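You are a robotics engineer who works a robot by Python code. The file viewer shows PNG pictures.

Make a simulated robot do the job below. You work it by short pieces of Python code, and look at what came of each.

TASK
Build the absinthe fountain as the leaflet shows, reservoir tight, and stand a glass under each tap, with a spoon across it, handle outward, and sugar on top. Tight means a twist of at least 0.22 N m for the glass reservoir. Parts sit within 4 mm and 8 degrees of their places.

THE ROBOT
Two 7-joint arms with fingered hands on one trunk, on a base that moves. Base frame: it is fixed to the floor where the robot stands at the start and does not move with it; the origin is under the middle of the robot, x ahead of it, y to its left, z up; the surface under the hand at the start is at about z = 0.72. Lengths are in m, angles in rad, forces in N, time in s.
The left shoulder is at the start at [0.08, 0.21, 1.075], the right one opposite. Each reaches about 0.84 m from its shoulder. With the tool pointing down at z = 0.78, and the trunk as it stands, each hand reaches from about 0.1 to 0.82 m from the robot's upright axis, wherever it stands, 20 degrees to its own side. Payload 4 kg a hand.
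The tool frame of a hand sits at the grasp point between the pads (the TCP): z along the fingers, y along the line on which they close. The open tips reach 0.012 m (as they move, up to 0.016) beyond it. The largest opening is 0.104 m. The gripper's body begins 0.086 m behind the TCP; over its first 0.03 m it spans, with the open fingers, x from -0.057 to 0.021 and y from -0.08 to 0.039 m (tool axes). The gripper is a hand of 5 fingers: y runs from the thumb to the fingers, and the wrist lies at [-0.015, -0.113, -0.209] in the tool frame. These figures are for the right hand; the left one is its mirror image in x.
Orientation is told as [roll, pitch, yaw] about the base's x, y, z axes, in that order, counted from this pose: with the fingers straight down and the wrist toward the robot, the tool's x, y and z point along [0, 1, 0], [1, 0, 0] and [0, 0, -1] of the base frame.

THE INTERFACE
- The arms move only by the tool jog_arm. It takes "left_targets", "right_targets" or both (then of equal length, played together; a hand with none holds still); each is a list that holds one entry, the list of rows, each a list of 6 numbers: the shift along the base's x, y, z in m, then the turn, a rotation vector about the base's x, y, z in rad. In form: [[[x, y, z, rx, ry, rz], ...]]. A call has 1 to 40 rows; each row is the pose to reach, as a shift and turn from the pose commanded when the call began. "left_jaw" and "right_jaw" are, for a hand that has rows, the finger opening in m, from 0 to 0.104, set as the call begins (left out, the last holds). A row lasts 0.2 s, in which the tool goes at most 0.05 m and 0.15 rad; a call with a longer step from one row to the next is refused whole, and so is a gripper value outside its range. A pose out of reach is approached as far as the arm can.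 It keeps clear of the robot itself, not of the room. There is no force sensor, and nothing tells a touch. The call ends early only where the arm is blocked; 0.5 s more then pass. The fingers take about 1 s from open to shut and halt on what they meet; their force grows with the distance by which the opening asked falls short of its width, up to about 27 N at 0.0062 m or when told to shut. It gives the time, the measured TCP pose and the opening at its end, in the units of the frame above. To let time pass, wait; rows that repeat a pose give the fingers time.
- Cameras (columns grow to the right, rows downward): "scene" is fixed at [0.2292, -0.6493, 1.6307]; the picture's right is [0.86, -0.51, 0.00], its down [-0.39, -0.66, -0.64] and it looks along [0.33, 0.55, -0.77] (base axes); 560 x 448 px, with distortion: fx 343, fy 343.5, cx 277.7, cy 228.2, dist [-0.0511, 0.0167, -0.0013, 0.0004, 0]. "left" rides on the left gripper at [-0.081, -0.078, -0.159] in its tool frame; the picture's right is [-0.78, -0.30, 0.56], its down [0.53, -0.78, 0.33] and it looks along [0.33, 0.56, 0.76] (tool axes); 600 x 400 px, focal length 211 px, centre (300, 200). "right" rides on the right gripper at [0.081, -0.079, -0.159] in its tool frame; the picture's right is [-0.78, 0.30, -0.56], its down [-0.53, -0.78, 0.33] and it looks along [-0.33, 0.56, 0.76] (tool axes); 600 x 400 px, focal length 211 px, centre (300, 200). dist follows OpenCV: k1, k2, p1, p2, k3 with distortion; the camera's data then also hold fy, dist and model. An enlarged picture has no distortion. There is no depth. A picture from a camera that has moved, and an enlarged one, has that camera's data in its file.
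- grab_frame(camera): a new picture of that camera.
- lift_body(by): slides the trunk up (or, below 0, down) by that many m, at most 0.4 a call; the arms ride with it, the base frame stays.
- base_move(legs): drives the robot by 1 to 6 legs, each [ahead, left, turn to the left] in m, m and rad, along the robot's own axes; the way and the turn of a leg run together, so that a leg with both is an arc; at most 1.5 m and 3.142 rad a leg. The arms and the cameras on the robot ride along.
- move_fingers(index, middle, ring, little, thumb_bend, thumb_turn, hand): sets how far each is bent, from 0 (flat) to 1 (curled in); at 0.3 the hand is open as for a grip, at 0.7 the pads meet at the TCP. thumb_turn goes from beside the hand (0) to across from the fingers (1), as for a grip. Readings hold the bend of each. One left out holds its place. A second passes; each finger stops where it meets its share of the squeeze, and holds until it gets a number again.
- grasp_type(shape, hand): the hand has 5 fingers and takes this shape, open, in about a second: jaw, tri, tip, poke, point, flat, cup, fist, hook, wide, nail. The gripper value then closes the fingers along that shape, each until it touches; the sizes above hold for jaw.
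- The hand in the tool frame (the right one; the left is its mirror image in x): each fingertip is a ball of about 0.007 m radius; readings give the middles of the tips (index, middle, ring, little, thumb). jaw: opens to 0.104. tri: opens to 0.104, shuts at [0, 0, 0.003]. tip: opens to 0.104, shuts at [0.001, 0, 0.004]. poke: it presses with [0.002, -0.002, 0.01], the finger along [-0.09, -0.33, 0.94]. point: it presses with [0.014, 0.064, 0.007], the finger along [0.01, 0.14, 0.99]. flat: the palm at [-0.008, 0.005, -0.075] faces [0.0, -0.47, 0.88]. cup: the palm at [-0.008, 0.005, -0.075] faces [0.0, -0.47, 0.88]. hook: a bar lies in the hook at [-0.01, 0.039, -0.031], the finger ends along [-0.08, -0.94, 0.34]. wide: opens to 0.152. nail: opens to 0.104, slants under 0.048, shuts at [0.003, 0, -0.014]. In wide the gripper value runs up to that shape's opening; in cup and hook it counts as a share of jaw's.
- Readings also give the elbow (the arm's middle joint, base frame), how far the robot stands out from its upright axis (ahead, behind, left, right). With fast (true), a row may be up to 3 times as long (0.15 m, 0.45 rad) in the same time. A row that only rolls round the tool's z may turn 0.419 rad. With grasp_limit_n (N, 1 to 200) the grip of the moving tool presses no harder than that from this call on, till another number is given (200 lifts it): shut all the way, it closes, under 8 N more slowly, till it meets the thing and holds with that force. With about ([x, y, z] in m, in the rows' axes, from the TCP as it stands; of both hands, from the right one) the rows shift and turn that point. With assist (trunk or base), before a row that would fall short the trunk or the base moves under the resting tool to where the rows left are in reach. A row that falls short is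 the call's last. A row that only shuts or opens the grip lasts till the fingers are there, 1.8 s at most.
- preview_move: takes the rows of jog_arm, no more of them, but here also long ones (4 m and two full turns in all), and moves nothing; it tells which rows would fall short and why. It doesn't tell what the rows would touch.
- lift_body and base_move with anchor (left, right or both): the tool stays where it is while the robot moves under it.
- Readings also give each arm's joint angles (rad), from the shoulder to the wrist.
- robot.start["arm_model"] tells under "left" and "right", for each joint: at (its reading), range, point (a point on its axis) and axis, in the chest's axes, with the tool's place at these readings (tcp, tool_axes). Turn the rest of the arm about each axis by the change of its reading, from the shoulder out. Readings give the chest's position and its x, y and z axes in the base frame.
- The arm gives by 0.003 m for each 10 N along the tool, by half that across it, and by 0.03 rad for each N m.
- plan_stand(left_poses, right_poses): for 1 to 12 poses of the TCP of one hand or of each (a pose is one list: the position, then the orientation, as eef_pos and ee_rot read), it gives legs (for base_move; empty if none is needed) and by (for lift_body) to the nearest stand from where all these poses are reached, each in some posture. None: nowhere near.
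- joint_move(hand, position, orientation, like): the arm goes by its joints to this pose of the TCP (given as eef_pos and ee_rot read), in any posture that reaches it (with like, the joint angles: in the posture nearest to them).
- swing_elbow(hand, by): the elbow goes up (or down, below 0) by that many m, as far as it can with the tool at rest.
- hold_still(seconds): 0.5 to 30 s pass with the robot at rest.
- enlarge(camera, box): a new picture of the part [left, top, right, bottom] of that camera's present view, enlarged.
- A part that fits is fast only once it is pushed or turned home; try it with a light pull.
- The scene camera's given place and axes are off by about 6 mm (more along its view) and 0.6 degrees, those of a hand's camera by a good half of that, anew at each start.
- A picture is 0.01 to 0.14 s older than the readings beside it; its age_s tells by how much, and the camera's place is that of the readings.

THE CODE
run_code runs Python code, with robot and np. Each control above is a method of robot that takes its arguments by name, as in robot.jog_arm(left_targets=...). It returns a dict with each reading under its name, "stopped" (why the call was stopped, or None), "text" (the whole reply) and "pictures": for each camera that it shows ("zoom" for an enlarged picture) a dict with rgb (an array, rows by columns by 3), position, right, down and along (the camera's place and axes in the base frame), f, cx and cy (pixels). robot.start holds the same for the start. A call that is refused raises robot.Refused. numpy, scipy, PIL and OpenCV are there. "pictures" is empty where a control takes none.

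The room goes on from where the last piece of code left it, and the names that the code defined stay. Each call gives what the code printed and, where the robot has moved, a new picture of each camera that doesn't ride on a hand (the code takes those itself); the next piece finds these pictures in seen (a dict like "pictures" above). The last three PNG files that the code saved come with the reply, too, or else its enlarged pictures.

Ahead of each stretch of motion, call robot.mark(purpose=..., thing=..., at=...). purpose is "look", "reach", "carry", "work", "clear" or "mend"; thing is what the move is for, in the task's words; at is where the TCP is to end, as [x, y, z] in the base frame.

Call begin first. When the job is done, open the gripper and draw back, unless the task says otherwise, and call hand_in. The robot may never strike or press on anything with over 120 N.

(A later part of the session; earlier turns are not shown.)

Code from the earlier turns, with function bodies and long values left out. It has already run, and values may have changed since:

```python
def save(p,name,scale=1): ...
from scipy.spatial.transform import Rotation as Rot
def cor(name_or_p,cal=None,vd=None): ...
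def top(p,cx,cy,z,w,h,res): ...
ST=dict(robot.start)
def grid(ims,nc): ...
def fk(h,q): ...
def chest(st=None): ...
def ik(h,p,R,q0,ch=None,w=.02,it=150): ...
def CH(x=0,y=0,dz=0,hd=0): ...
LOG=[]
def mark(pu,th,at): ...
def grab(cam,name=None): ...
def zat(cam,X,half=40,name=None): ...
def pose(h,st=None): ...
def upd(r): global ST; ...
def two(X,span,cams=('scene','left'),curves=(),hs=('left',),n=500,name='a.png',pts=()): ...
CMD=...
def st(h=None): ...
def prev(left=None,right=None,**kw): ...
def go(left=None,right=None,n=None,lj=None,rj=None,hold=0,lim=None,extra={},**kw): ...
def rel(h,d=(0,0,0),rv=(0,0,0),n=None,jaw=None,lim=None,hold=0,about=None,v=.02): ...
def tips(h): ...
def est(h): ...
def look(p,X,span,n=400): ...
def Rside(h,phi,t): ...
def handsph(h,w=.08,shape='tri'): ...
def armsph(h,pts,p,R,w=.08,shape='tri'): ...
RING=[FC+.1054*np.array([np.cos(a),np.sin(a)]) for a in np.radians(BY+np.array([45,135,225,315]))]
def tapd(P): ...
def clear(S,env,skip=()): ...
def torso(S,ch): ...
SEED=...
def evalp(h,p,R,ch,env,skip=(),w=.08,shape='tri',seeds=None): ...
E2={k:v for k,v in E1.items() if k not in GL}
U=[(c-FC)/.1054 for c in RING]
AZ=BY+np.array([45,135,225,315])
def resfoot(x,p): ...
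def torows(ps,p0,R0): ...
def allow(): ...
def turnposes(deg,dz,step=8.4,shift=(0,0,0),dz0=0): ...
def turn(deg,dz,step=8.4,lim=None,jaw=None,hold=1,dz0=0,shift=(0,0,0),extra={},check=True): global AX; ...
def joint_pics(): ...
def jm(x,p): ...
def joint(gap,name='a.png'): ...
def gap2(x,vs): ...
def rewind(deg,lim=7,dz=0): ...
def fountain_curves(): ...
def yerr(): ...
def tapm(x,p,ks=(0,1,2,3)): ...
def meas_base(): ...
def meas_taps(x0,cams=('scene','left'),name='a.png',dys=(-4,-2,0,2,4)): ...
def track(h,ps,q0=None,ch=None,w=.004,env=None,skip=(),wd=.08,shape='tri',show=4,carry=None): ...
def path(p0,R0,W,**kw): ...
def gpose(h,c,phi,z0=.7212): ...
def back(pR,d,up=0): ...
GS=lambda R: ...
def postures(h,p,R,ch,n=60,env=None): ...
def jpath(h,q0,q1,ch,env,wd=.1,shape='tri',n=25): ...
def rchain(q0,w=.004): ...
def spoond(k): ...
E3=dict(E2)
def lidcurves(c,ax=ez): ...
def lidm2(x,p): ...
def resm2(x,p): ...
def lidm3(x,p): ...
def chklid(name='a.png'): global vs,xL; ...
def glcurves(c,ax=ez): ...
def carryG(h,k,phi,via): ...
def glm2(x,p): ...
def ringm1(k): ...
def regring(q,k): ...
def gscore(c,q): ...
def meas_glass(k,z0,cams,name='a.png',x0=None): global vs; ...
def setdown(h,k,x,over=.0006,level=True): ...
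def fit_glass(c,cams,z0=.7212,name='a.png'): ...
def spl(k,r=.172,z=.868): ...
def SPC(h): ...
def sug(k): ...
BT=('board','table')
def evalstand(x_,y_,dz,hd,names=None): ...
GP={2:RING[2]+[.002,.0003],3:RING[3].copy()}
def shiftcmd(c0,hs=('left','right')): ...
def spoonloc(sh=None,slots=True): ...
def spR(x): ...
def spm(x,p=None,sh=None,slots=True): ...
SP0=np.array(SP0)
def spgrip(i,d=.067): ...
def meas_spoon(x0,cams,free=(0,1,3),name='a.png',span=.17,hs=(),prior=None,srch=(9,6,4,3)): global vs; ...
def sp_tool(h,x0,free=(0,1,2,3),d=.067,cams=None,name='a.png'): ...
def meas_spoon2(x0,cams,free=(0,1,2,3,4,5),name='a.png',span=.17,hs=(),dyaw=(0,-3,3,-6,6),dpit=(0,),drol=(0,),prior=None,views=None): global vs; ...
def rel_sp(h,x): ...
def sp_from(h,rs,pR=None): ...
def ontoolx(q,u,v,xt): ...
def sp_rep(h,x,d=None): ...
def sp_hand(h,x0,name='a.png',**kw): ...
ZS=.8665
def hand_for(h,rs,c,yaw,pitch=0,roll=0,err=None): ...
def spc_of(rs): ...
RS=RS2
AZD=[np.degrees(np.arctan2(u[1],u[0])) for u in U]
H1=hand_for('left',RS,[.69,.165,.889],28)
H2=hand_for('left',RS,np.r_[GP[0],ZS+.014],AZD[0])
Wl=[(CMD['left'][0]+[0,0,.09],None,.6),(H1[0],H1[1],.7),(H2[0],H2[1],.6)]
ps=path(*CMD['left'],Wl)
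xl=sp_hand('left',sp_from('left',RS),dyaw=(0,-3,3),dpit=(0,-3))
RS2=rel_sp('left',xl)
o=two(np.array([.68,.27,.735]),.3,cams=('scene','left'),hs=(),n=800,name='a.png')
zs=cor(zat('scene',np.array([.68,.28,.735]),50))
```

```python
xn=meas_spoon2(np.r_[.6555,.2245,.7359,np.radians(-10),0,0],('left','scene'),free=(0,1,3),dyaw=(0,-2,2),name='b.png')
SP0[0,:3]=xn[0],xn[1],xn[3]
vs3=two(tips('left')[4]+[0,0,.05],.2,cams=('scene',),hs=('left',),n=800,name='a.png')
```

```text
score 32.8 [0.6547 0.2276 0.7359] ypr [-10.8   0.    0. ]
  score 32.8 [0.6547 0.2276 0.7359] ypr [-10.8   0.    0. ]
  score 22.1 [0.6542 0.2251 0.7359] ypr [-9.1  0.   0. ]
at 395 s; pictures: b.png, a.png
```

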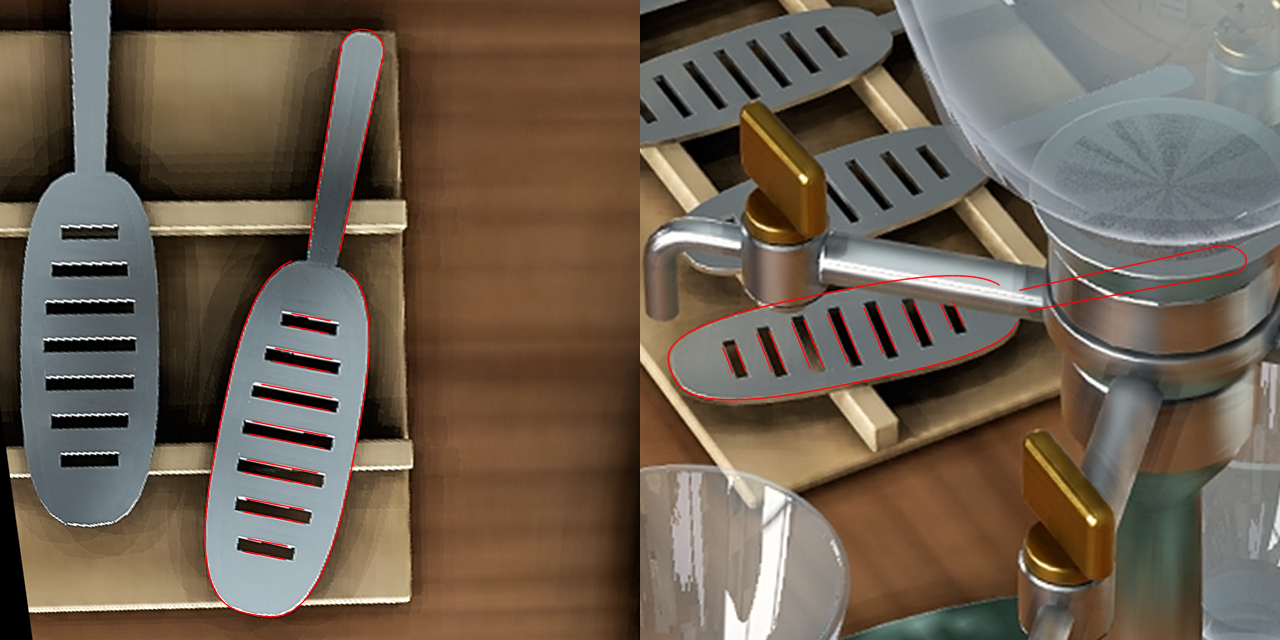

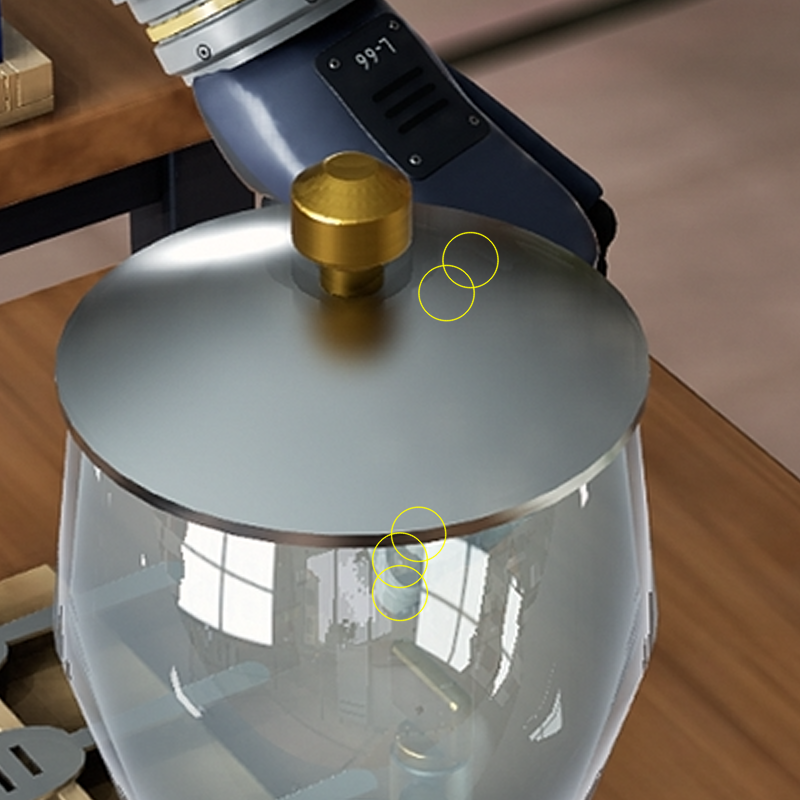

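```python
OFF=.005;TS=57
def RT(h,az,t=TS): return Rside(h,az+180,t)
def tpose(h,c,az,ztop,t=TS,off=OFF,dep=.0025):
    R=RT(h,az,t);u=np.array([np.cos(np.radians(az)),np.sin(np.radians(az)),0])
    return np.r_[c[:2],ztop-.00125-dep]+u*off-R[:,2]*.0035,R
EF={k:v for k,v in E2.items()}
for t in (60,57,52):
    p,R=tpose('left',RING[0],AZD[0],ZS,t);H=handsph('left',.04,'tip');H=np.c_[H[:,:3]@R.T+p,H[:,3]]
    print(t,{k:round(float((f(H[:,:3])-H[:,3]).min()),4) for k,f in EF.items() if k in('taps','res','column','G1','G3')})
def ev(x_,y_,dz,hd,L):
    ch=CH(x_,y_,dz,np.radians(hd));print('stand',x_,y_,dz,hd)
    for nm,h,(p,R),env,sk in L:
        b=evalp(h,p,R,ch,env,skip=sk,w=.04,shape='tip')
        print('  ',nm,b if b is None else (b[1],b[2],float(b[3]),b[4],b[5].tolist()))
LL=[('pk%d'%i,'left',tpose('left',SP0[i],np.degrees(SP0[i,2]),.7359),E2,BT) for i in (0,1)]+[('L%d'%k,'left',tpose('left',RING[k],AZD[k],ZS),E2,('G%d'%k,)) for k in (0,1)]
LP=[('pkR%d'%i,'right',tpose('right',SP0[i],np.degrees(SP0[i,2]),.7359),E3,BT) for i in (2,3)]
LR=[('R%d'%k,'right',tpose('right',RING[k],AZD[k],ZS),E2,('G%d'%k,)) for k in (2,3)]
ev(.201,.256,.106,0,LL+LP+LR);ev(.201,.256,.03,0,LL+LP+LR);ev(.2,.256,.03,-30,LR);ev(.07,.256,.03,0,LR)
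```

```text
60 {'column': 0.0794, 'taps': 0.0232, 'res': 0.0603, 'G1': 0.0896, 'G3': 0.0885}
57 {'column': 0.0795, 'taps': 0.0272, 'res': 0.0684, 'G1': 0.0896, 'G3': 0.0886}
52 {'column': 0.0797, 'taps': 0.0339, 'res': 0.0821, 'G1': 0.0897, 'G3': 0.0887}
stand 0.201 0.256 0.106 0
   pk0 None
   pk1 None
   L0 ((0.075, 'taps'), 0.175, 1.04, (0.027, 'taps'), [-0.05, 0.93, -1.02, 1.07, 1.21, -0.93, 0.2])
   L1 ((0.075, 'taps'), 0.009, 0.14, (0.027, 'taps'), [-1.19, 0.55, -0.3, 1.38, -0.72, -1.87, 2.21])
   pkR2 None
   pkR3 None
   R2 ((0.075, 'taps'), 0.065, 0.35, (0.027, 'taps'), [-0.08, -0.46, 0.93, 2.22, 0.8, -1.17, 0.29])
   R3 ((0.047, 'taps'), 0.252, 0.2, (0.027, 'taps'), [0.89, 1.0, -0.71, 0.74, 1.4, -1.81, -0.92])
stand 0.201 0.256 0.03 0
   pk0 ((0.084, 'board'), 0.19, 0.29, (0.058, 'base'), [-0.13, 1.13, -1.02, 0.33, 1.68, -1.68, -1.21])
   pk1 ((0.086, 'board'), 0.205, 0.39, (0.118, 'base'), [0.1, 1.08, -1.08, 0.49, 1.72, -1.62, -1.09])
   L0 ((0.075, 'taps'), 0.192, 0.96, (0.027, 'taps'), [-0.03, 1.06, -1.02, 1.17, 1.24, -1.04, 0.34])
   L1 ((0.075, 'taps'), -0.034, 0.15, (0.027, 'taps'), [-1.53, 0.67, 0.22, 1.48, -1.03, -1.86, 1.9])
   pkR2 ((0.041, 'S0'), 0.172, 0.0, (0.091, 'S0'), [-0.35, 1.22, 1.11, 0.03, -0.32, -1.58, -1.22])
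   pkR3 None
   R2 ((0.075, 'taps'), 0.062, 0.21, (0.027, 'taps'), [0.21, 0.02, 0.91, 2.36, 0.67, -1.77, 0.18])
   R3 ((0.069, 'taps'), 0.283, 0.21, (0.027, 'taps'), [1.0, 1.17, -0.98, 0.86, 1.73, -1.79, -0.76])
stand 0.2 0.256 0.03 -30
   R2 ((0.075, 'taps'), 0.07, 0.44, (0.027, 'taps'), [-0.96, 1.39, 1.8, 2.12, -0.46, -1.51, -0.83])
   R3 None
stand 0.07 0.256 0.03 0
   R2 ((0.075, 'taps'), 0.166, 0.5, (0.027, 'taps'), [-0.41, 1.36, 1.76, 2.06, -0.46, -1.51, -0.78])
   R3 None
at 395 s; pictures: none, as the robot has not moved
```

```python
TS=63
def tpose(h,c,az,ztop,t=None,off=OFF,dep=.0025):
    R=Rside(h,az+180,t or TS);u=np.array([np.cos(np.radians(az)),np.sin(np.radians(az)),0])
    return np.r_[c[:2],ztop-.00125-dep]+u*off-R[:,2]*.0035,R
SEED['left']=SEED['left'][:3]+[[-.72,1.54,-1.92,1.24,1.43,-1.83,2.77]]
p,R=tpose('left',RING[0],AZD[0],ZS);H=handsph('left',.04,'tip');H=np.c_[H[:,:3]@R.T+p,H[:,3]]
print({k:round(float((f(H[:,:3])-H[:,3]).min()),4) for k,f in EF.items() if k in('taps','res')})
PK=lambda h,i,env=E2:('pk%s%d'%(h[0],i),h,tpose(h,SP0[i],np.degrees(SP0[i,2]),.7359),env,BT)
PL=lambda h,k:('pl%s%d'%(h[0],k),h,tpose(h,RING[k],AZD[k],ZS),E2,('G%d'%k,))
for s in [(.201,.256,.03,0),(.201,.256,-.02,0)]: ev(*s,[PK('left',0),PK('left',1),PL('left',0),PL('left',1),PK('right',2,E3),PK('right',3,E3),PL('right',2),PL('right',3)])
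for s in [(.08,.256,.03,0),(.08,.2,.03,0),(.08,.1,.03,0)]: ev(*s,[PL('left',1),PL('right',2),PL('right',3)])
for s in [(.13,.38,-.03,0),(.15,.36,0,0),(.21,.29,.0,0)]: ev(*s,[PK('right',2,E3),PK('right',3,E3),PL('right',2),PL('left',1)])
```

```text
{'taps': 0.0193, 'res': 0.0524}
stand 0.201 0.256 0.03 0
   pkl0 ((0.094, 'board'), 0.226, 0.54, (0.059, 'base'), [0.0, 1.32, -1.94, 0.58, -0.61, 1.38, 1.88])
   pkl1 ((0.094, 'board'), 0.244, 0.63, (0.118, 'base'), [0.21, 1.32, -1.94, 0.69, -0.62, 1.29, 1.95])
   pll0 ((0.067, 'taps'), 0.195, 0.94, (0.019, 'taps'), [-0.04, 1.1, -1.06, 1.2, 1.15, -1.06, 0.4])
   pll1 ((0.067, 'taps'), 0.038, 0.0, (0.019, 'taps'), [-0.65, 1.45, -1.64, 1.42, 0.86, -2.01, 2.93])
   pkr2 ((0.053, 'S0'), 0.142, 0.35, (0.088, 'S0'), [-0.56, 1.2, 1.43, 0.41, -0.6, -1.65, -1.37])
   pkr3 None
   plr2 ((0.067, 'taps'), 0.071, 0.18, (0.019, 'taps'), [0.24, 0.06, 0.79, 2.39, 0.51, -1.82, 0.17])
   plr3 ((0.067, 'taps'), 0.282, 0.26, (0.019, 'taps'), [1.04, 1.15, -0.97, 0.99, 1.67, -1.75, -0.75])
stand 0.201 0.256 -0.02 0
   pkl0 ((0.094, 'board'), 0.221, 0.46, (0.059, 'base'), [0.08, 1.22, -1.36, 0.71, 1.96, -1.55, -1.04])
   pkl1 ((0.094, 'board'), 0.253, 0.6, (0.118, 'base'), [0.25, 1.45, -1.96, 0.81, -0.56, 1.29, 2.03])
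   pll0 ((0.067, 'taps'), 0.208, 0.87, (0.019, 'taps'), [-0.04, 1.21, -1.05, 1.22, 1.21, -1.14, 0.46])
   pll1 ((0.067, 'taps'), 0.038, 0.04, (0.019, 'taps'), [-0.65, 1.67, -1.72, 1.44, 1.12, -1.96, 2.96])
   pkr2 ((0.054, 'S0'), 0.137, 0.25, (0.088, 'S0'), [-0.63, 1.29, 1.52, 0.57, -0.71, -1.76, -1.38])
   pkr3 ((0.065, 'S1'), 0.147, 0.24, (0.145, 'S0'), [-0.56, 1.27, 1.12, 0.27, -0.32, -1.62, -1.17])
   plr2 ((0.012, 'res'), 0.145, 0.14, (0.019, 'taps'), [-0.18, 1.76, 1.7, 2.42, -0.9, -1.69, -1.34])
   plr3 ((0.067, 'taps'), 0.298, 0.26, (0.019, 'taps'), [1.07, 1.27, -1.03, 1.01, 1.81, -1.75, -0.68])
stand 0.08 0.256 0.03 0
   pll1 ((0.067, 'taps'), 0.138, 0.18, (0.019, 'taps'), [-0.49, 1.39, -1.53, 1.21, 0.66, -1.82, 2.58])
   plr2 ((0.067, 'taps'), 0.143, 0.45, (0.019, 'taps'), [-0.49, 1.14, 1.59, 2.09, -0.43, -1.56, -0.58])
   plr3 None
stand 0.08 0.2 0.03 0
   pll1 ((0.067, 'taps'), 0.032, 0.31, (0.019, 'taps'), [-1.27, 0.73, 0.34, 1.46, -0.96, -1.7, 1.58])
   plr2 ((0.067, 'taps'), 0.12, 0.37, (0.019, 'taps'), [-0.73, 1.32, 1.73, 2.19, -0.53, -1.36, -0.63])
   plr3 ((0.056, 'taps'), 0.259, 0.29, (0.019, 'taps'), [0.5, 1.31, -0.39, 0.34, 1.15, -1.72, -0.94])
stand 0.08 0.1 0.03 0
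   pll1 ((0.067, 'taps'), 0.043, 0.26, (0.019, 'taps'), [-1.16, 0.51, 0.33, 1.81, -0.85, -1.75, 1.4])
   plr2 ((0.067, 'taps'), 0.066, 0.31, (0.019, 'taps'), [-0.57, 0.2, 0.56, 2.26, -0.24, -1.64, 0.78])
   plr3 ((0.067, 'taps'), 0.237, 0.36, (0.019, 'taps'), [0.43, 1.15, -0.49, 0.7, 1.23, -1.64, -0.65])
stand 0.13 0.38 -0.03 0
   pkr2 None
   pkr3 None
   plr2 ((0.057, 'taps'), 0.225, 0.38, (0.019, 'taps'), [0.08, 1.67, 1.64, 1.9, -0.88, -1.63, -1.07])
   pll1 ((0.067, 'taps'), 0.09, 0.24, (0.019, 'taps'), [-0.99, 1.56, -1.54, 0.58, 0.78, -1.76, 2.46])
stand 0.15 0.36 0 0
   pkr2 ((0.054, 'S0'), 0.188, 0.14, (0.088, 'S0'), [-0.22, 1.26, 1.1, 0.17, -0.39, -1.74, -1.39])
   pkr3 None
   plr2 ((0.046, 'taps'), 0.218, 0.33, (0.019, 'taps'), [0.06, 1.57, 1.69, 2.0, -0.77, -1.68, -1.13])
   pll1 ((0.067, 'taps'), 0.089, 0.19, (0.019, 'taps'), [-0.92, 1.51, -1.56, 0.78, 0.79, -1.81, 2.59])
stand 0.21 0.29 0.0 0
   pkr2 ((0.054, 'S0'), 0.133, 0.21, (0.088, 'S0'), [-0.64, 1.26, 1.6, 0.68, -0.77, -1.8, -1.5])
   pkr3 ((0.094, 'board'), 0.133, 0.32, (0.145, 'S0'), [-0.63, 1.25, 1.47, 0.48, -0.63, -1.68, -1.33])
   plr2 ((0.034, 'table'), 0.137, 0.03, (0.019, 'taps'), [1.06, 0.26, 0.09, 2.33, 0.63, -1.98, 0.21])
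   pll1 ((0.067, 'taps'), 0.046, 0.06, (0.019, 'taps'), [-0.76, 1.6, -1.72, 1.28, 1.04, -1.95, 2.92])
at 395 s; pictures: none, as the robot has not moved
```

```python
P1=tpose('left',SP0[1],np.degrees(SP0[1,2]),.7359)
cp,cR=chest();DZ=-.08
track('right',[(CMD['right'][0]+[0,0,DZ],CMD['right'][1])],None,(cp+[0,0,DZ],cR),env=E2,wd=.1,show=2)
Wl=[(P1[0]+[0,0,.028],P1[1])]
q=track('left',path(CMD['left'][0]+[0,0,DZ],CMD['left'][1],Wl+[(P1[0],None)]),None,(cp+[0,0,DZ],cR),env=E2,wd=.05,shape='tip',skip=BT)
T0=tpose('left',RING[0],AZD[0],ZS);Tm=tpose('left',[.70,.17],25,.895)
q=track('left',path(*P1,[(P1[0]+[0,0,.08],None),Tm,(T0[0]-T0[1][:,2]*.022,T0[1]),T0]),q,(cp+[0,0,DZ],cR),env=E2,wd=.04,shape='tip',skip=BT+('G0',))
```

```text
right err 0.000 arm (0.045, 'table', 0) hand (0.063, 'G2', 0) torso 0.148 lim 0.28 q [ 0.9   0.3   0.71  1.61  1.1  -1.72 -0.01] elb [[0.34, -0.01, 0.81]]
  left err 0.000 arm (0.094, 'board', 6) hand (0.08, 'G0', 0) torso 0.132 lim 0.14 q [-0.13  0.87 -0.01  0.71  0.76 -1.84 -1.14] elb [[0.48, 0.41, 0.88], [0.49, 0.43, 0.89], [0.49, 0.44, 0.89]]
  left err 0.000 arm (0.067, 'taps', 10) hand (0.019, 'taps', 10) torso 0.126 lim 0.04 q [-0.48  0.85 -0.14  1.21  0.59 -1.42  0.1 ] elb [[0.51, 0.43, 0.91], [0.5, 0.4, 0.91], [0.47, 0.37, 0.89]]
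at 395 s; pictures: none, as the robot has not moved
```

```python
def swingq(h,q,by,ch=None):
    ch=ch or chest();q=np.array(q,float);p0,R0,pts,axs=fk(h,q);z1=pts[3][2]+by
    for k in range(200):
        pp,RR,pts,axs=fk(h,q);J=np.vstack([np.cross(axs,pp-pts).T,.25*axs.T]);n=np.linalg.svd(J)[2][-1]
        g=sum(n[i]*np.cross(axs[i],pts[3]-pts[i])[2] for i in range(3));e=z1-pts[3][2]
        if abs(e)<.002 or abs(g)<1e-3: break
        q+=n*np.clip(e/g,-.05,.05)+np.linalg.pinv(J)@np.r_[p0-pp,.25*Rot.from_matrix(R0@RR.T).as_rotvec()]
    return q
ch1=(cp+[0,0,DZ],cR);chB=CH(.08,.18,.026)
P0=tpose('left',SP0[0],np.degrees(SP0[0,2]),.7359,off=.008)
T1=tpose('left',RING[1],AZD[1],ZS)
for by in (.06,.11,.16):
    print('by',by);q=swingq('left',ST['left_joint angles'],by);print(q.round(2),(fk('left',q)[2][3]+ch1[0]).round(2))
    q=track('left',path(CMD['left'][0]+[0,0,DZ],CMD['left'][1],Wl+[(P1[0],None)]),q,ch1,env=E2,wd=.05,shape='tip',skip=BT)
    q=track('left',path(*P1,[(P1[0]+[0,0,.08],None),Tm,(T0[0]-T0[1][:,2]*.022,T0[1]),T0]),q,ch1,env=E2,wd=.04,shape='tip',skip=BT+('G0',))
    q=track('left',path(*T0,[(T0[0]-T0[1][:,2]*.035,None),Tm,(P0[0]+[0,0,.03],P0[1]),P0]),q,ch1,env=E2,wd=.04,shape='tip',skip=BT+('G0',))
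```

```text
by 0.06
[-0.84  1.03  1.01  1.18 -0.21 -1.6  -1.18] [0.43 0.26 0.94]
  left err 0.000 arm (0.094, 'board', 6) hand (0.08, 'G0', 0) torso 0.079 lim 0.05 q [-0.46  1.03  1.05  0.71 -0.22 -1.93 -1.46] elb [[0.47, 0.29, 0.94], [0.49, 0.32, 0.94], [0.5, 0.34, 0.94]]
  left err 0.000 arm (0.067, 'taps', 10) hand (0.019, 'taps', 10) torso 0.015 lim 0.0 q [-1.17  1.44  1.59  1.21 -0.68 -1.38 -0.76] elb [[0.5, 0.27, 1.03], [0.45, 0.22, 1.07], [0.38, 0.18, 1.06]]
  left err 0.000 arm (0.074, 'taps', 0) hand (0.024, 'taps', 0) torso 0.019 lim 0.11 q [-0.58  1.21  1.55  0.57 -0.79 -1.83 -1.63] elb [[0.45, 0.21, 1.07], [0.49, 0.26, 1.04], [0.5, 0.29, 1.0]]
by 0.11
[-0.92  1.21  1.33  1.18 -0.49 -1.53 -1.36] [0.43 0.23 0.99]
  left err 0.000 arm (0.094, 'board', 6) hand (0.08, 'G0', 0) torso 0.074 lim 0.1 q [-0.5   1.14  1.4   0.71 -0.58 -1.88 -1.58] elb [[0.47, 0.26, 0.99], [0.5, 0.29, 0.98], [0.51, 0.31, 0.97]]
  left err 0.000 arm (0.067, 'taps', 10) hand (0.019, 'taps', 10) torso 0.016 lim 0.03 q [-1.16  1.5   1.67  1.21 -0.75 -1.34 -0.8 ] elb [[0.5, 0.27, 1.05], [0.46, 0.22, 1.09], [0.38, 0.18, 1.08]]
  left err 0.000 arm (0.074, 'taps', 0) hand (0.024, 'taps', 0) torso 0.021 lim 0.13 q [-0.58  1.24  1.62  0.57 -0.87 -1.82 -1.64] elb [[0.45, 0.21, 1.09], [0.49, 0.26, 1.05], [0.51, 0.29, 1.0]]
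by 0.16
[-0.95  1.36  1.57  1.18 -0.72 -1.44 -1.49] [0.43 0.21 1.04]
  left err 0.000 arm (0.094, 'board', 6) hand (0.08, 'G0', 0) torso 0.078 lim 0.17 q [-0.51  1.23  1.64  0.71 -0.84 -1.82 -1.64] elb [[0.48, 0.25, 1.03], [0.51, 0.29, 1.02], [0.52, 0.31, 1.0]]
  left err 0.000 arm (0.067, 'taps', 10) hand (0.019, 'taps', 10) torso 0.018 lim 0.06 q [-1.16  1.53  1.71  1.21 -0.79 -1.32 -0.82] elb [[0.5, 0.27, 1.06], [0.46, 0.22, 1.1], [0.38, 0.18, 1.09]]
  left err 0.000 arm (0.074, 'taps', 0) hand (0.024, 'taps', 0) torso 0.021 lim 0.14 q [-0.58  1.25  1.66  0.57 -0.9  -1.81 -1.65] elb [[0.45, 0.21, 1.1], [0.49, 0.26, 1.05], [0.51, 0.29, 1.01]]
at 395 s; pictures: none, as the robot has not moved
```

```python
def jpath(h,qa,qb,ch,env,shape='tip',wd=.1,n=13,skip=()):
    out=[];w=(9,''),(9,''),9
    for f in np.linspace(0,1,n):
        q=np.array(qa)*(1-f)+np.array(qb)*f;pp,RR,pts,axs=fk(h,q);p=ch[1]@pp+ch[0];R=ch[1]@RR;pts=pts@ch[1].T+ch[0]
        A,H=armsph(h,pts,p,R,wd,shape);w=min(w[0],clear(A,env)),min(w[1],clear(H,env,skip)),min(w[2],round(torso(np.vstack([A[8:],H]),ch),3));out.append(p.round(3).tolist())
    print('  joint path',w,out[::3])
HV=P1[0]+[0,0,.04]
for seed in ([0.2,1.1,-1.2,.75,1.9,-1.6,-1.05],[0.2,1.35,-1.6,.75,2.2,-1.5,-1.05]):
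    q,e,m,pts=ik('left',HV,P1[1],seed,ch1,w=.002,it=30);print(q.round(2),e,m,pts[3]);qh=q
    jpath('left',ST['left_joint angles'],q,ch1,E2)
    q=track('left',path(HV,P1[1],[(P1[0],None)]),q,ch1,env=E2,wd=.05,shape='tip',skip=BT)
    q=track('left',path(*P1,[(P1[0]+[0,0,.08],None),Tm,(T0[0]-T0[1][:,2]*.022,T0[1]),T0]),q,ch1,env=E2,wd=.04,shape='tip',skip=BT+('G0',))
    q=track('left',path(*T0,[(T0[0]-T0[1][:,2]*.035,None),Tm,(P0[0]+[0,0,.03],P0[1]),P0]),q,ch1,env=E2,wd=.04,shape='tip',skip=BT+('G0',))
    # lift, step back, place near-left
    PW=P0[0]+[0,0,.11];q=track('left',path(*P0,[(PW,None)]),q,ch1,env=E2,wd=.04,shape='tip',skip=BT)
    dB=chB[0]-ch1[0];dB[2]=0;Tn=tpose('left',[.50,.15],100,.895)
    for cb in (CH(.08,.22,.026),):
        dB=cb[0]-ch1[0];dB[2]=0
        q2=track('left',path(PW+dB,P0[1],[Tn,(T1[0]-T1[1][:,2]*.022,T1[1]),T1]),q,cb,env={**E2,'S0':E3['S0']},wd=.04,shape='tip',skip=BT+('G1',),show=6)
```

```text
[ 0.26  1.14 -1.24  0.8   1.82 -1.54 -0.95] 2.9615240173027504e-16 0.47034464558771294 [0.5344 0.5502 0.969 ]
  joint path ((0.103, 'table'), (0.027, 'G0'), 0.131) [[0.745, 0.189, 0.812], [0.727, 0.169, 0.822], [0.707, 0.18, 0.812], [0.692, 0.219, 0.794], [0.685, 0.279, 0.775]]
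  left err 0.000 arm (0.094, 'board', 2) hand (0.115, 'base', 2) torso 0.217 lim 0.48 q [ 0.22  1.09 -1.24  0.71  1.79 -1.5  -1.04] elb [[0.53, 0.55, 0.97], [0.53, 0.54, 0.96], [0.53, 0.54, 0.96]]
  left err 0.000 arm (0.067, 'taps', 10) hand (0.019, 'taps', 10) torso 0.22 lim 0.46 q [ 0.03  1.26 -1.31  1.21  1.35 -0.92  0.46] elb [[0.54, 0.55, 0.99], [0.56, 0.53, 1.01], [0.56, 0.49, 1.0]]
  left err 0.000 arm (0.074, 'taps', 0) hand (0.024, 'taps', 0) torso 0.202 lim 0.44 q [ 0.    1.12 -1.2   0.57  1.78 -1.57 -1.14] elb [[0.56, 0.53, 1.01], [0.55, 0.52, 0.98], [0.55, 0.48, 0.96]]
  left err 0.000 arm (0.104, 'board', 0) hand (0.063, 'base', 0) torso 0.204 lim 0.32 q [ 0.09  1.25 -1.15  0.79  1.84 -1.69 -0.91] elb [[0.55, 0.49, 0.97], [0.55, 0.5, 0.98], [0.56, 0.51, 1.0]]
  left err 0.000 arm (0.067, 'taps', 22) hand (0.019, 'taps', 22) torso 0.11 lim 0.04 q [-0.39  1.23 -1.35  1.38  0.42 -1.95  2.47] elb [[0.4, 0.54, 0.97], [0.37, 0.58, 0.96], [0.38, 0.56, 0.95], [0.42, 0.46, 0.96], [0.43, 0.34, 1.0]]
[ 0.29  1.27 -1.57  0.8   2.15 -1.41 -1.  ] 2.938948866211156e-16 0.5968451725686945 [0.5486 0.5622 1.0131]
  joint path ((0.103, 'table'), (-0.005, 'G0'), 0.131) [[0.745, 0.189, 0.812], [0.721, 0.147, 0.836], [0.694, 0.154, 0.825], [0.68, 0.201, 0.8], [0.685, 0.279, 0.775]]
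  left err 0.000 arm (0.094, 'board', 2) hand (0.115, 'base', 2) torso 0.233 lim 0.59 q [ 0.24  1.18 -1.52  0.71  2.07 -1.41 -1.07] elb [[0.55, 0.56, 1.01], [0.54, 0.55, 0.99], [0.54, 0.55, 0.99]]
  left err 0.000 arm (0.067, 'taps', 10) hand (0.019, 'taps', 10) torso 0.234 lim 0.56 q [ 0.05  1.41 -1.54  1.21  1.56 -0.77  0.49] elb [[0.55, 0.57, 1.02], [0.56, 0.54, 1.04], [0.57, 0.5, 1.05]]
  left err 0.000 arm (0.074, 'taps', 0) hand (0.024, 'taps', 0) torso 0.207 lim 0.47 q [ 0.01  1.14 -1.29  0.57  1.88 -1.54 -1.15] elb [[0.56, 0.54, 1.04], [0.55, 0.52, 1.0], [0.55, 0.49, 0.97]]
  left err 0.000 arm (0.104, 'board', 0) hand (0.063, 'base', 0) torso 0.209 lim 0.35 q [ 0.1   1.28 -1.23  0.79  1.91 -1.66 -0.92] elb [[0.55, 0.5, 0.98], [0.56, 0.5, 0.99], [0.56, 0.51, 1.01]]
  left err 0.000 arm (0.067, 'taps', 22) hand (0.019, 'taps', 22) torso 0.11 lim 0.02 q [-0.41  1.17 -1.27  1.38  0.33 -1.97  2.41] elb [[0.41, 0.55, 0.98], [0.38, 0.59, 0.98], [0.39, 0.57, 0.97], [0.43, 0.47, 0.97], [0.42, 0.34, 0.98]]
at 395 s; pictures: none, as the robot has not moved
```

```python
mark('mend','spoon',P1[0])
c0=chest();upd(robot.lift_body(by=-.08));shiftcmd(c0)
upd(robot.grasp_type(shape='tip',hand='left'))
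st()
HV=P1[0]+[-.001,-.001,.03]
Wl=[(HV,P1[1])]
r=prev(left=Wl)
go(left=Wl,lj=.042)
print(ST['left_fingertips'])
```

```text
left t 396.9 cmd [0.7445 0.1901 0.8124] [ -1.7  -0.7 -67.5] cam-cmd [ 2.   0.3 -0.8] eef-cmd [ 2.2 -0.8 -0.8] rot [-0.   0.1 -0.3] w 0.096 q [-0.37  0.81  0.05  1.18  0.46 -1.54 -0.75] elb [0.47 0.4  0.88]
right t 396.9 cmd [ 0.5381 -0.2488  0.8403] [ 68.   0. -50.] cam-cmd [ 5.6  0.1 -1.5] eef-cmd [ 4.7 -0.9 -0.7] rot [-0.2 -0.  -0.1] w 0.0971 q [ 0.88  0.3   0.72  1.6   1.09 -1.72 -0.02] elb [ 0.34 -0.01  0.81]
7 rows: every row is in reach
left t 399.6 cmd [0.6842 0.2777 0.7653] [-27.    0.  -88.8] cam-cmd [ 2.9  2.1 -2.3] eef-cmd [ 2.3  1.2 -1.8] rot [ 0.   0.2 -0.2] w 0.0416 q [-0.17  0.89  0.09  0.77  0.68 -1.92 -1.11] elb [0.5  0.43 0.89]
[[0.0002, 0.0268, 0.0035], [0.0094, -0.0039, -0.0467], [0.0245, -0.0085, -0.0555], [0.0362, -0.0082, -0.0617], [-0.0002, -0.0285, 0.0029]]
at 400 s; pictures: scene
```

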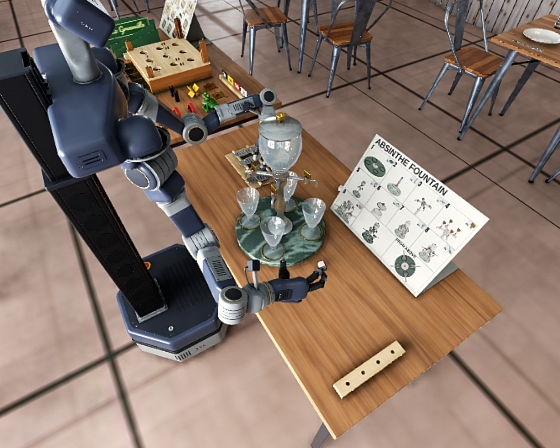

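```python
r=upd(robot.swing_elbow(hand='left',by=.09));print(r['text'][-300:])
st('left')
x1=np.r_[SP0[1,:2],.7359,SP0[1,2],0,0]
def sp_rep(h,x,d=None):
    p_,R_=pose(h);T=p_+np.array(ST[h+'_fingertips'])[[0,4]]@R_.T;L=((T-x[:3])@spR(x)+[0,0,.00125])
    print('index, thumb in spoon frame (z from mid-plane)',(L*1e3).round(1).tolist());return L
def sp_hand(h,x0,name='a.png',**kw):
    c=x0[:3]+spR(x0)[:,0]*.02;z=cor(zat(h,c,130));q=look(z,c,.16,800)
    x=meas_spoon2(x0,None,views=[q],name=name,hs=(h,),**kw);sp_rep(h,x);return x
xl=sp_hand('left',x1,free=(0,1,2,3),dyaw=(0,))
```

```text
.017]
right_elbow: [0.3364, -0.0059, 0.8092]
trunk travel left (down, up): [-0.476, 0.364]
robot x, y, heading: [0.1992, 0.2596, 0.002]
stands out: [0.648, 0.27, 0.297, 0.595]
chest position: [0.201, 0.2539, 1.0997]
chest axes: [[1.0, -0.0002, -0.0022], [0.0002, 1.0, 0.0014], [0.0022, -0.0014, 1.0]]
left t 401.6 cmd [0.6842 0.2777 0.7653] [-27.    0.  -88.8] cam-cmd [ 1.   0.4 -2.5] eef-cmd [ 2.2  0.2 -2.9] rot [-0.1  0.3  0.1] w 0.0414 q [-0.54  1.18  1.4   0.78 -0.59 -1.95 -1.56] elb [0.5  0.31 0.98]
  score 22.5 [0.6775 0.2783 0.7352] ypr [1.2 0.  0. ]
index, thumb in spoon frame (z from mid-plane) [[6.3, -27.2, 25.7], [6.1, 28.1, 26.3]]
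at 402 s; pictures: scene, a.png
```

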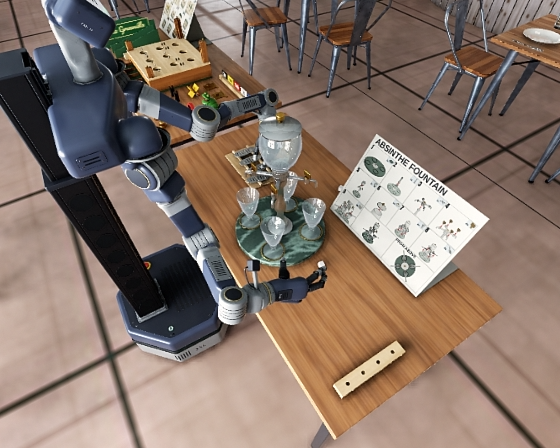

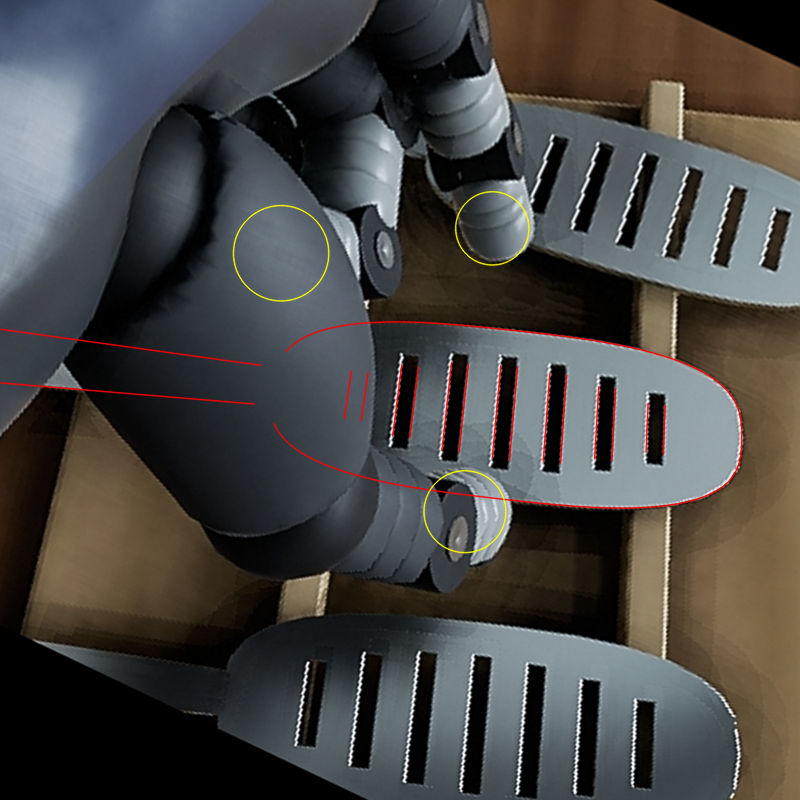

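```python
r=upd(robot.swing_elbow(hand='left',by=-.1));st('left')
xl=sp_hand('left',x1,free=(0,1,2,3),dyaw=(0,));L=sp_rep('left',xl)
d=spR(xl)@(np.array([OFF,0,-.0022])-L.mean(0));print(d)
go(left=[(CMD['left'][0]+d,None,.35)])
xl=sp_hand('left',x1,free=(0,1,2,3),dyaw=(0,));print(tips('left')[[0,4]].round(4))
```

```text
left t 403.5 cmd [0.6842 0.2777 0.7653] [-27.    0.  -88.8] cam-cmd [ 2.   1.1 -1.5] eef-cmd [ 2.5  0.7 -2.7] rot [0.  0.1 0.1] w 0.0414 q [-0.25  0.9   0.29  0.78  0.52 -1.96 -1.16] elb [0.49 0.41 0.9 ]
  score 23.0 [0.6784 0.2783 0.7362] ypr [1.2 0.  0. ]
index, thumb in spoon frame (z from mid-plane) [[6.5, -26.5, 25.6], [6.3, 28.8, 26.3]]
index, thumb in spoon frame (z from mid-plane) [[6.5, -26.5, 25.6], [6.3, 28.8, 26.3]]
[-0.0014 -0.0012 -0.0282]
left t 404.5 cmd [0.6828 0.2765 0.7371] [-27.    0.  -88.8] cam-cmd [2.2 0.4 0.5] eef-cmd [2.6 0.7 1.4] rot [-0.1 -0.   0.1] w 0.0414 q [-0.24  0.88  0.29  0.72  0.51 -1.9  -1.2 ] elb [0.49 0.41 0.9 ]
  score 23.7 [0.6788 0.278  0.7359] ypr [1.6 0.  0. ]
index, thumb in spoon frame (z from mid-plane) [[4.6, -28.1, -0.2], [4.9, 27.2, 0.4]]
[[0.6844 0.2502 0.7349]
 [0.6831 0.3055 0.7355]]
at 405 s; pictures: scene, a.png
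```

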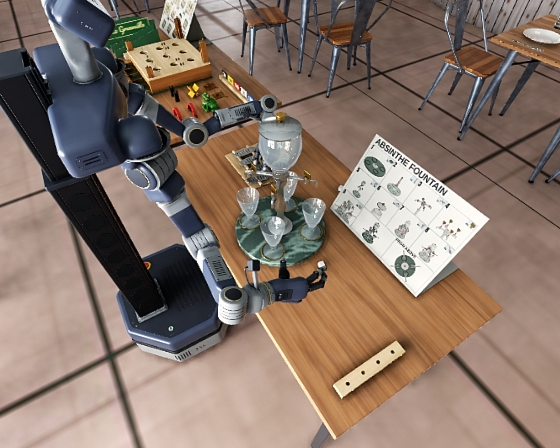

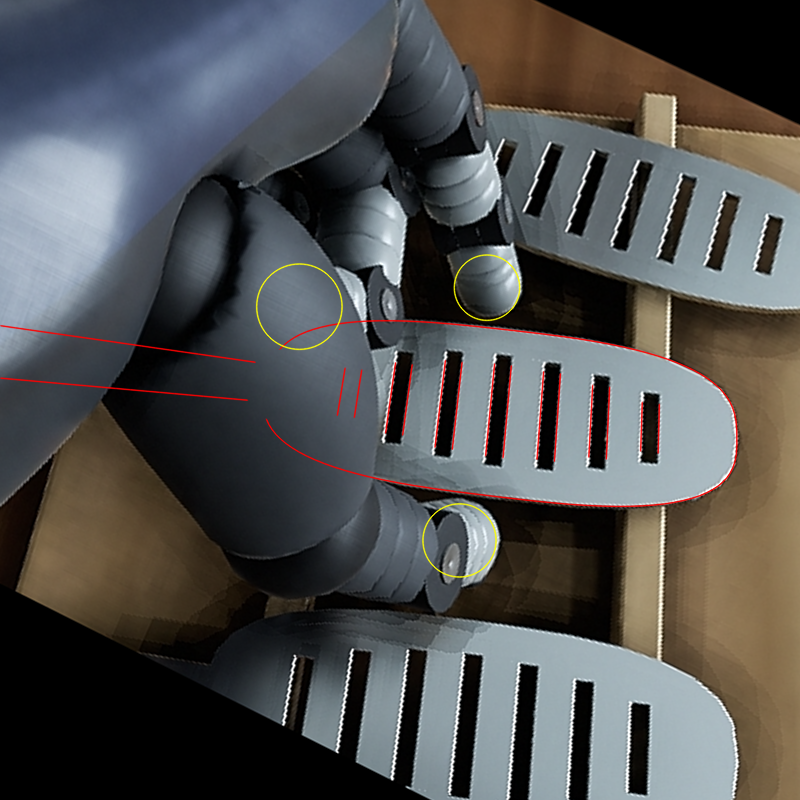

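```python
print(ST['left_bend'],ST['left_fingertips'])
o=two(np.array([.70,.275,.745]),.13,cams=('left',),hs=('left',),n=1000,name='a.png');qv=o[0][1]
o=two(np.array([.71,.275,.755]),.15,cams=('scene',),hs=('left',),n=1000,name='b.png');qs=o[0][1]
x6=sp_hand('left',x1,dyaw=(0,),name='c.png')
```

```text
[0.54, 0.93, 0.95, 0.96, 0.53, 1.0] [[0.0002, 0.0268, 0.0035], [0.0094, -0.0039, -0.0467], [0.0245, -0.0085, -0.0555], [0.0362, -0.0082, -0.0617], [-0.0002, -0.0285, 0.0029]]
  score 23.6 [0.6788 0.2781 0.736 ] ypr [ 1.7 -0.4 -0.7]
index, thumb in spoon frame (z from mid-plane) [[4.6, -28.1, -0.7], [5.0, 27.2, 0.6]]
at 405 s; pictures: a.png, b.png, c.png
```

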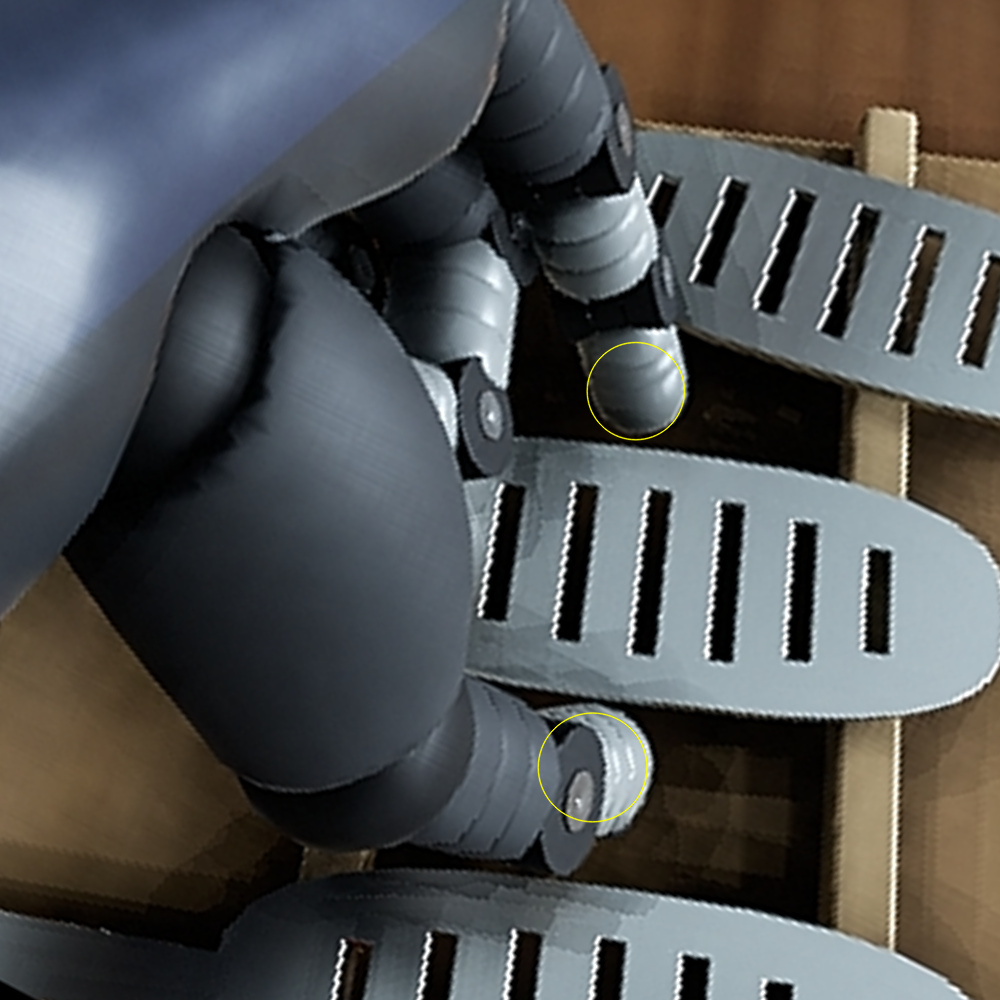

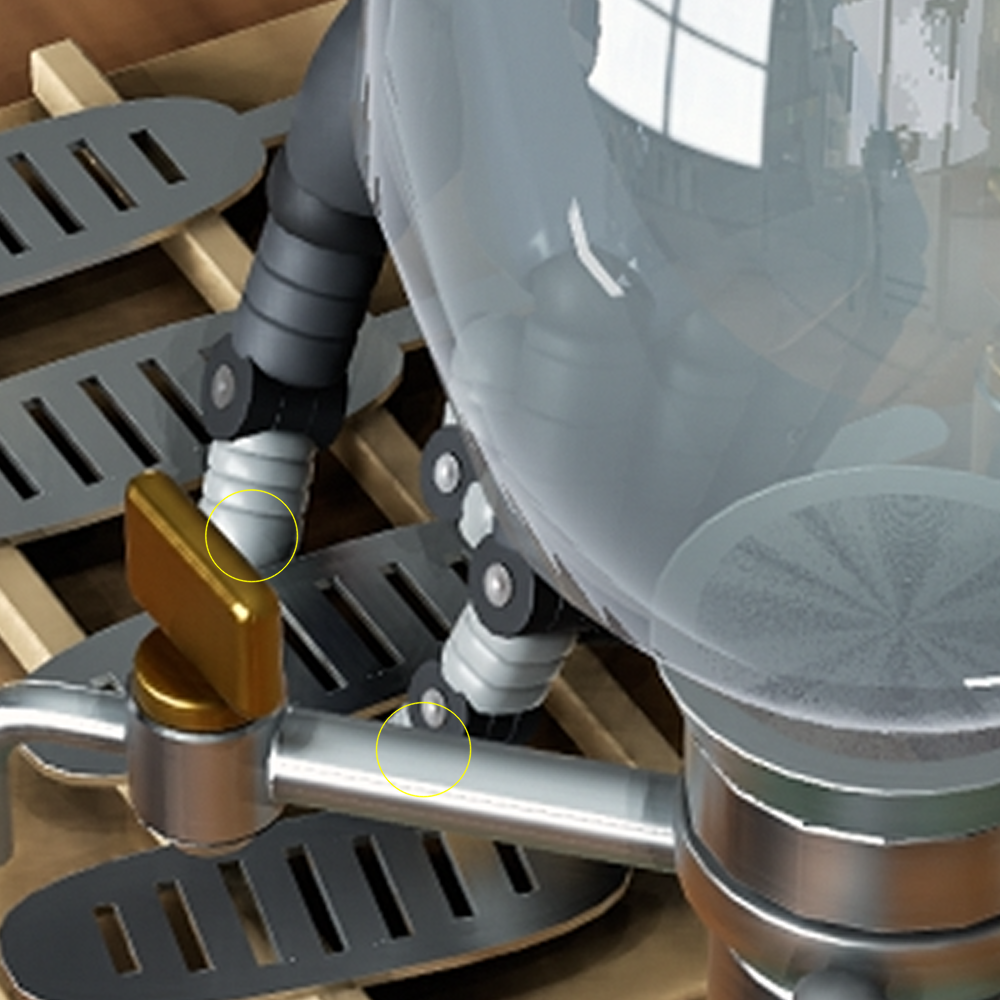

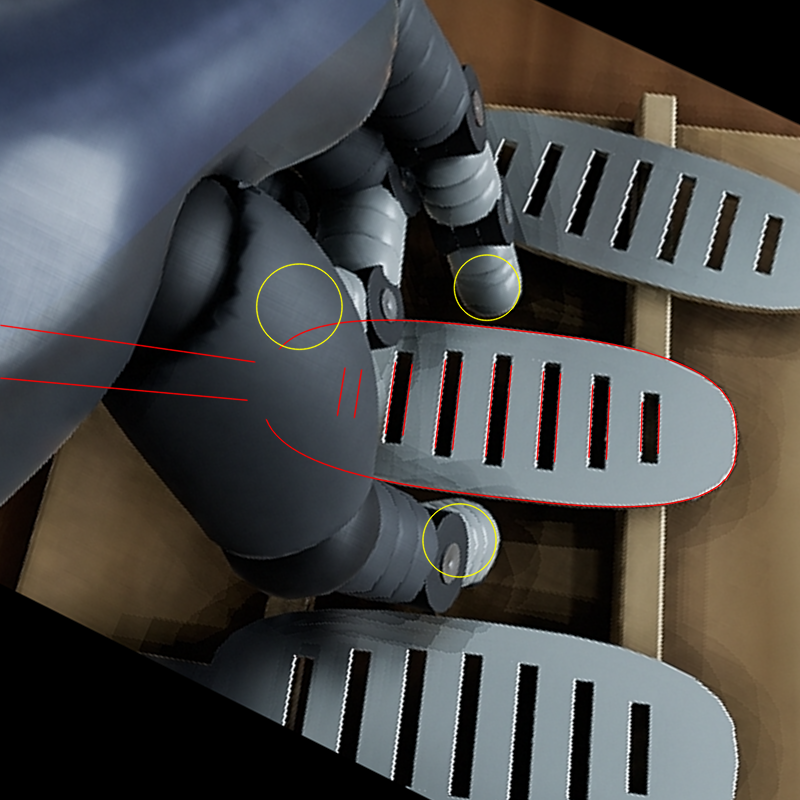

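```python
print([(L['t'],L['chest position']) for L in LOG[-12:]][::3])
rel('left',d=(0,.0003,-.0025),n=1,hold=1)
print(ST['left_fingertips'],ST['chest position'])
xl=sp_hand('left',x1,free=(0,1,2,3),dyaw=(0,));print(tips('left')[[0,4]].round(4))
```

```text
[(386.5, [0.2011, 0.2538, 1.1802]), (390.0, [0.2011, 0.2538, 1.1802]), (396.1, [0.2009, 0.2541, 1.0994]), (401.6, [0.201, 0.2539, 1.0997])]
left t 405.3 cmd [0.6828 0.2768 0.7346] [-27.    0.  -88.8] cam-cmd [3.1 0.8 2.1] eef-cmd [2.7 0.5 2.7] rot [ 0.  -0.1 -0. ] w 0.0408 q [-0.24  0.88  0.28  0.72  0.51 -1.9  -1.2 ] elb [0.49 0.41 0.89]
[[0.0004, 0.0282, 0.0042], [0.0094, -0.0039, -0.0467], [0.0245, -0.0085, -0.0555], [0.0362, -0.0082, -0.0617], [-0.0008, -0.0292, 0.0026]] [0.2013, 0.2551, 1.1006]
  score 23.2 [0.6789 0.2787 0.735 ] ypr [1.2 0.  0. ]
index, thumb in spoon frame (z from mid-plane) [[5.4, -29.5, -1.0], [5.1, 27.9, 1.0]]
[[0.6847 0.2492 0.733 ]
 [0.6832 0.3066 0.735 ]]
at 405 s; pictures: scene, a.png
```

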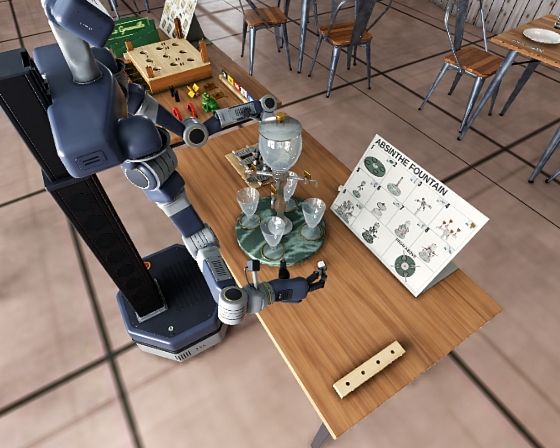

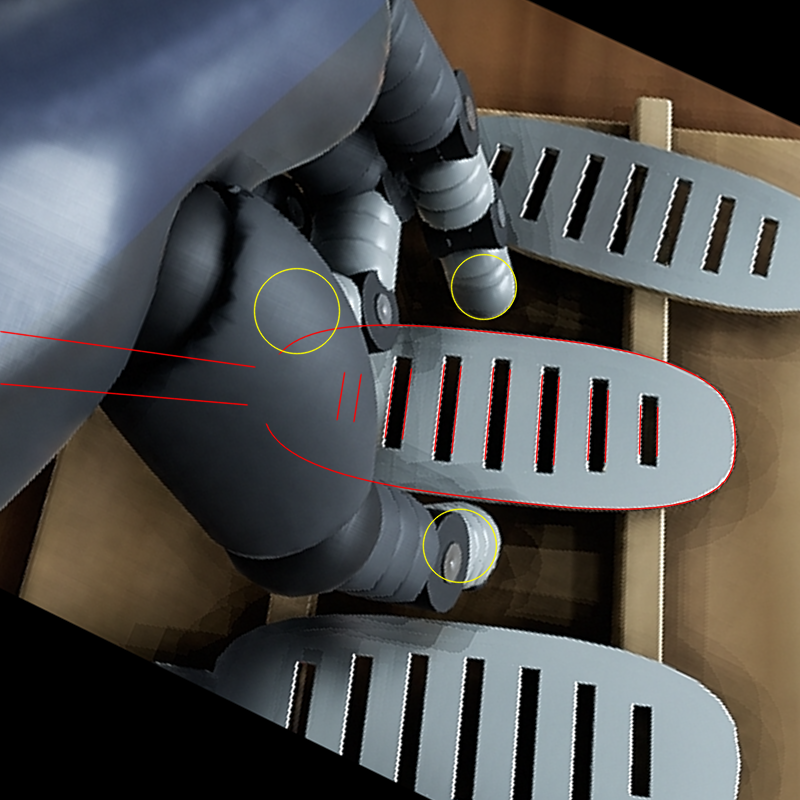

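```python
rel('left',d=(0,0,.0025),n=1)
rel('left',n=1,jaw=0.0,hold=2,lim=10)
print(ST['left_bend'],ST['left_fingertips'])
xl=sp_hand('left',x1,dyaw=(0,-2,2))
```

```text
left t 405.7 cmd [0.6828 0.2768 0.7371] [-27.    0.  -88.8] cam-cmd [ 2.8  1.1 -0.1] eef-cmd [2.4 0.9 0.5] rot [ 0.1  0.  -0.1] w 0.0402 q [-0.24  0.88  0.28  0.72  0.51 -1.9  -1.2 ] elb [0.49 0.41 0.89]
left t 407.4 cmd [0.6828 0.2768 0.7371] [-27.    0.  -88.8] cam-cmd [2.6 0.3 1.4] eef-cmd [ 1.7 -0.1  1.1] rot [-0.   0.1  0. ] w 0.03 q [-0.24  0.88  0.28  0.72  0.51 -1.9  -1.2 ] elb [0.49 0.4  0.89]
[0.57, 0.99, 1.0, 1.0, 0.59, 1.0] [[0.0007, 0.0233, 0.0041], [0.0093, -0.004, -0.057], [0.0245, -0.0071, -0.0631], [0.0358, -0.0074, -0.0678], [-0.0007, -0.0224, 0.0025]]
  score 22.9 [0.6788 0.2762 0.7368] ypr [2.1 0.  0.3]
  score 22.1 [0.6788 0.2764 0.7361] ypr [2.4 1.  0.6]
  score 11.3 [0.6788 0.2821 0.7384] ypr [-0.8 -1.3  8.4]
index, thumb in spoon frame (z from mid-plane) [[5.0, -22.7, -0.9], [5.2, 23.0, 0.9]]
at 407 s; pictures: scene, a.png
```

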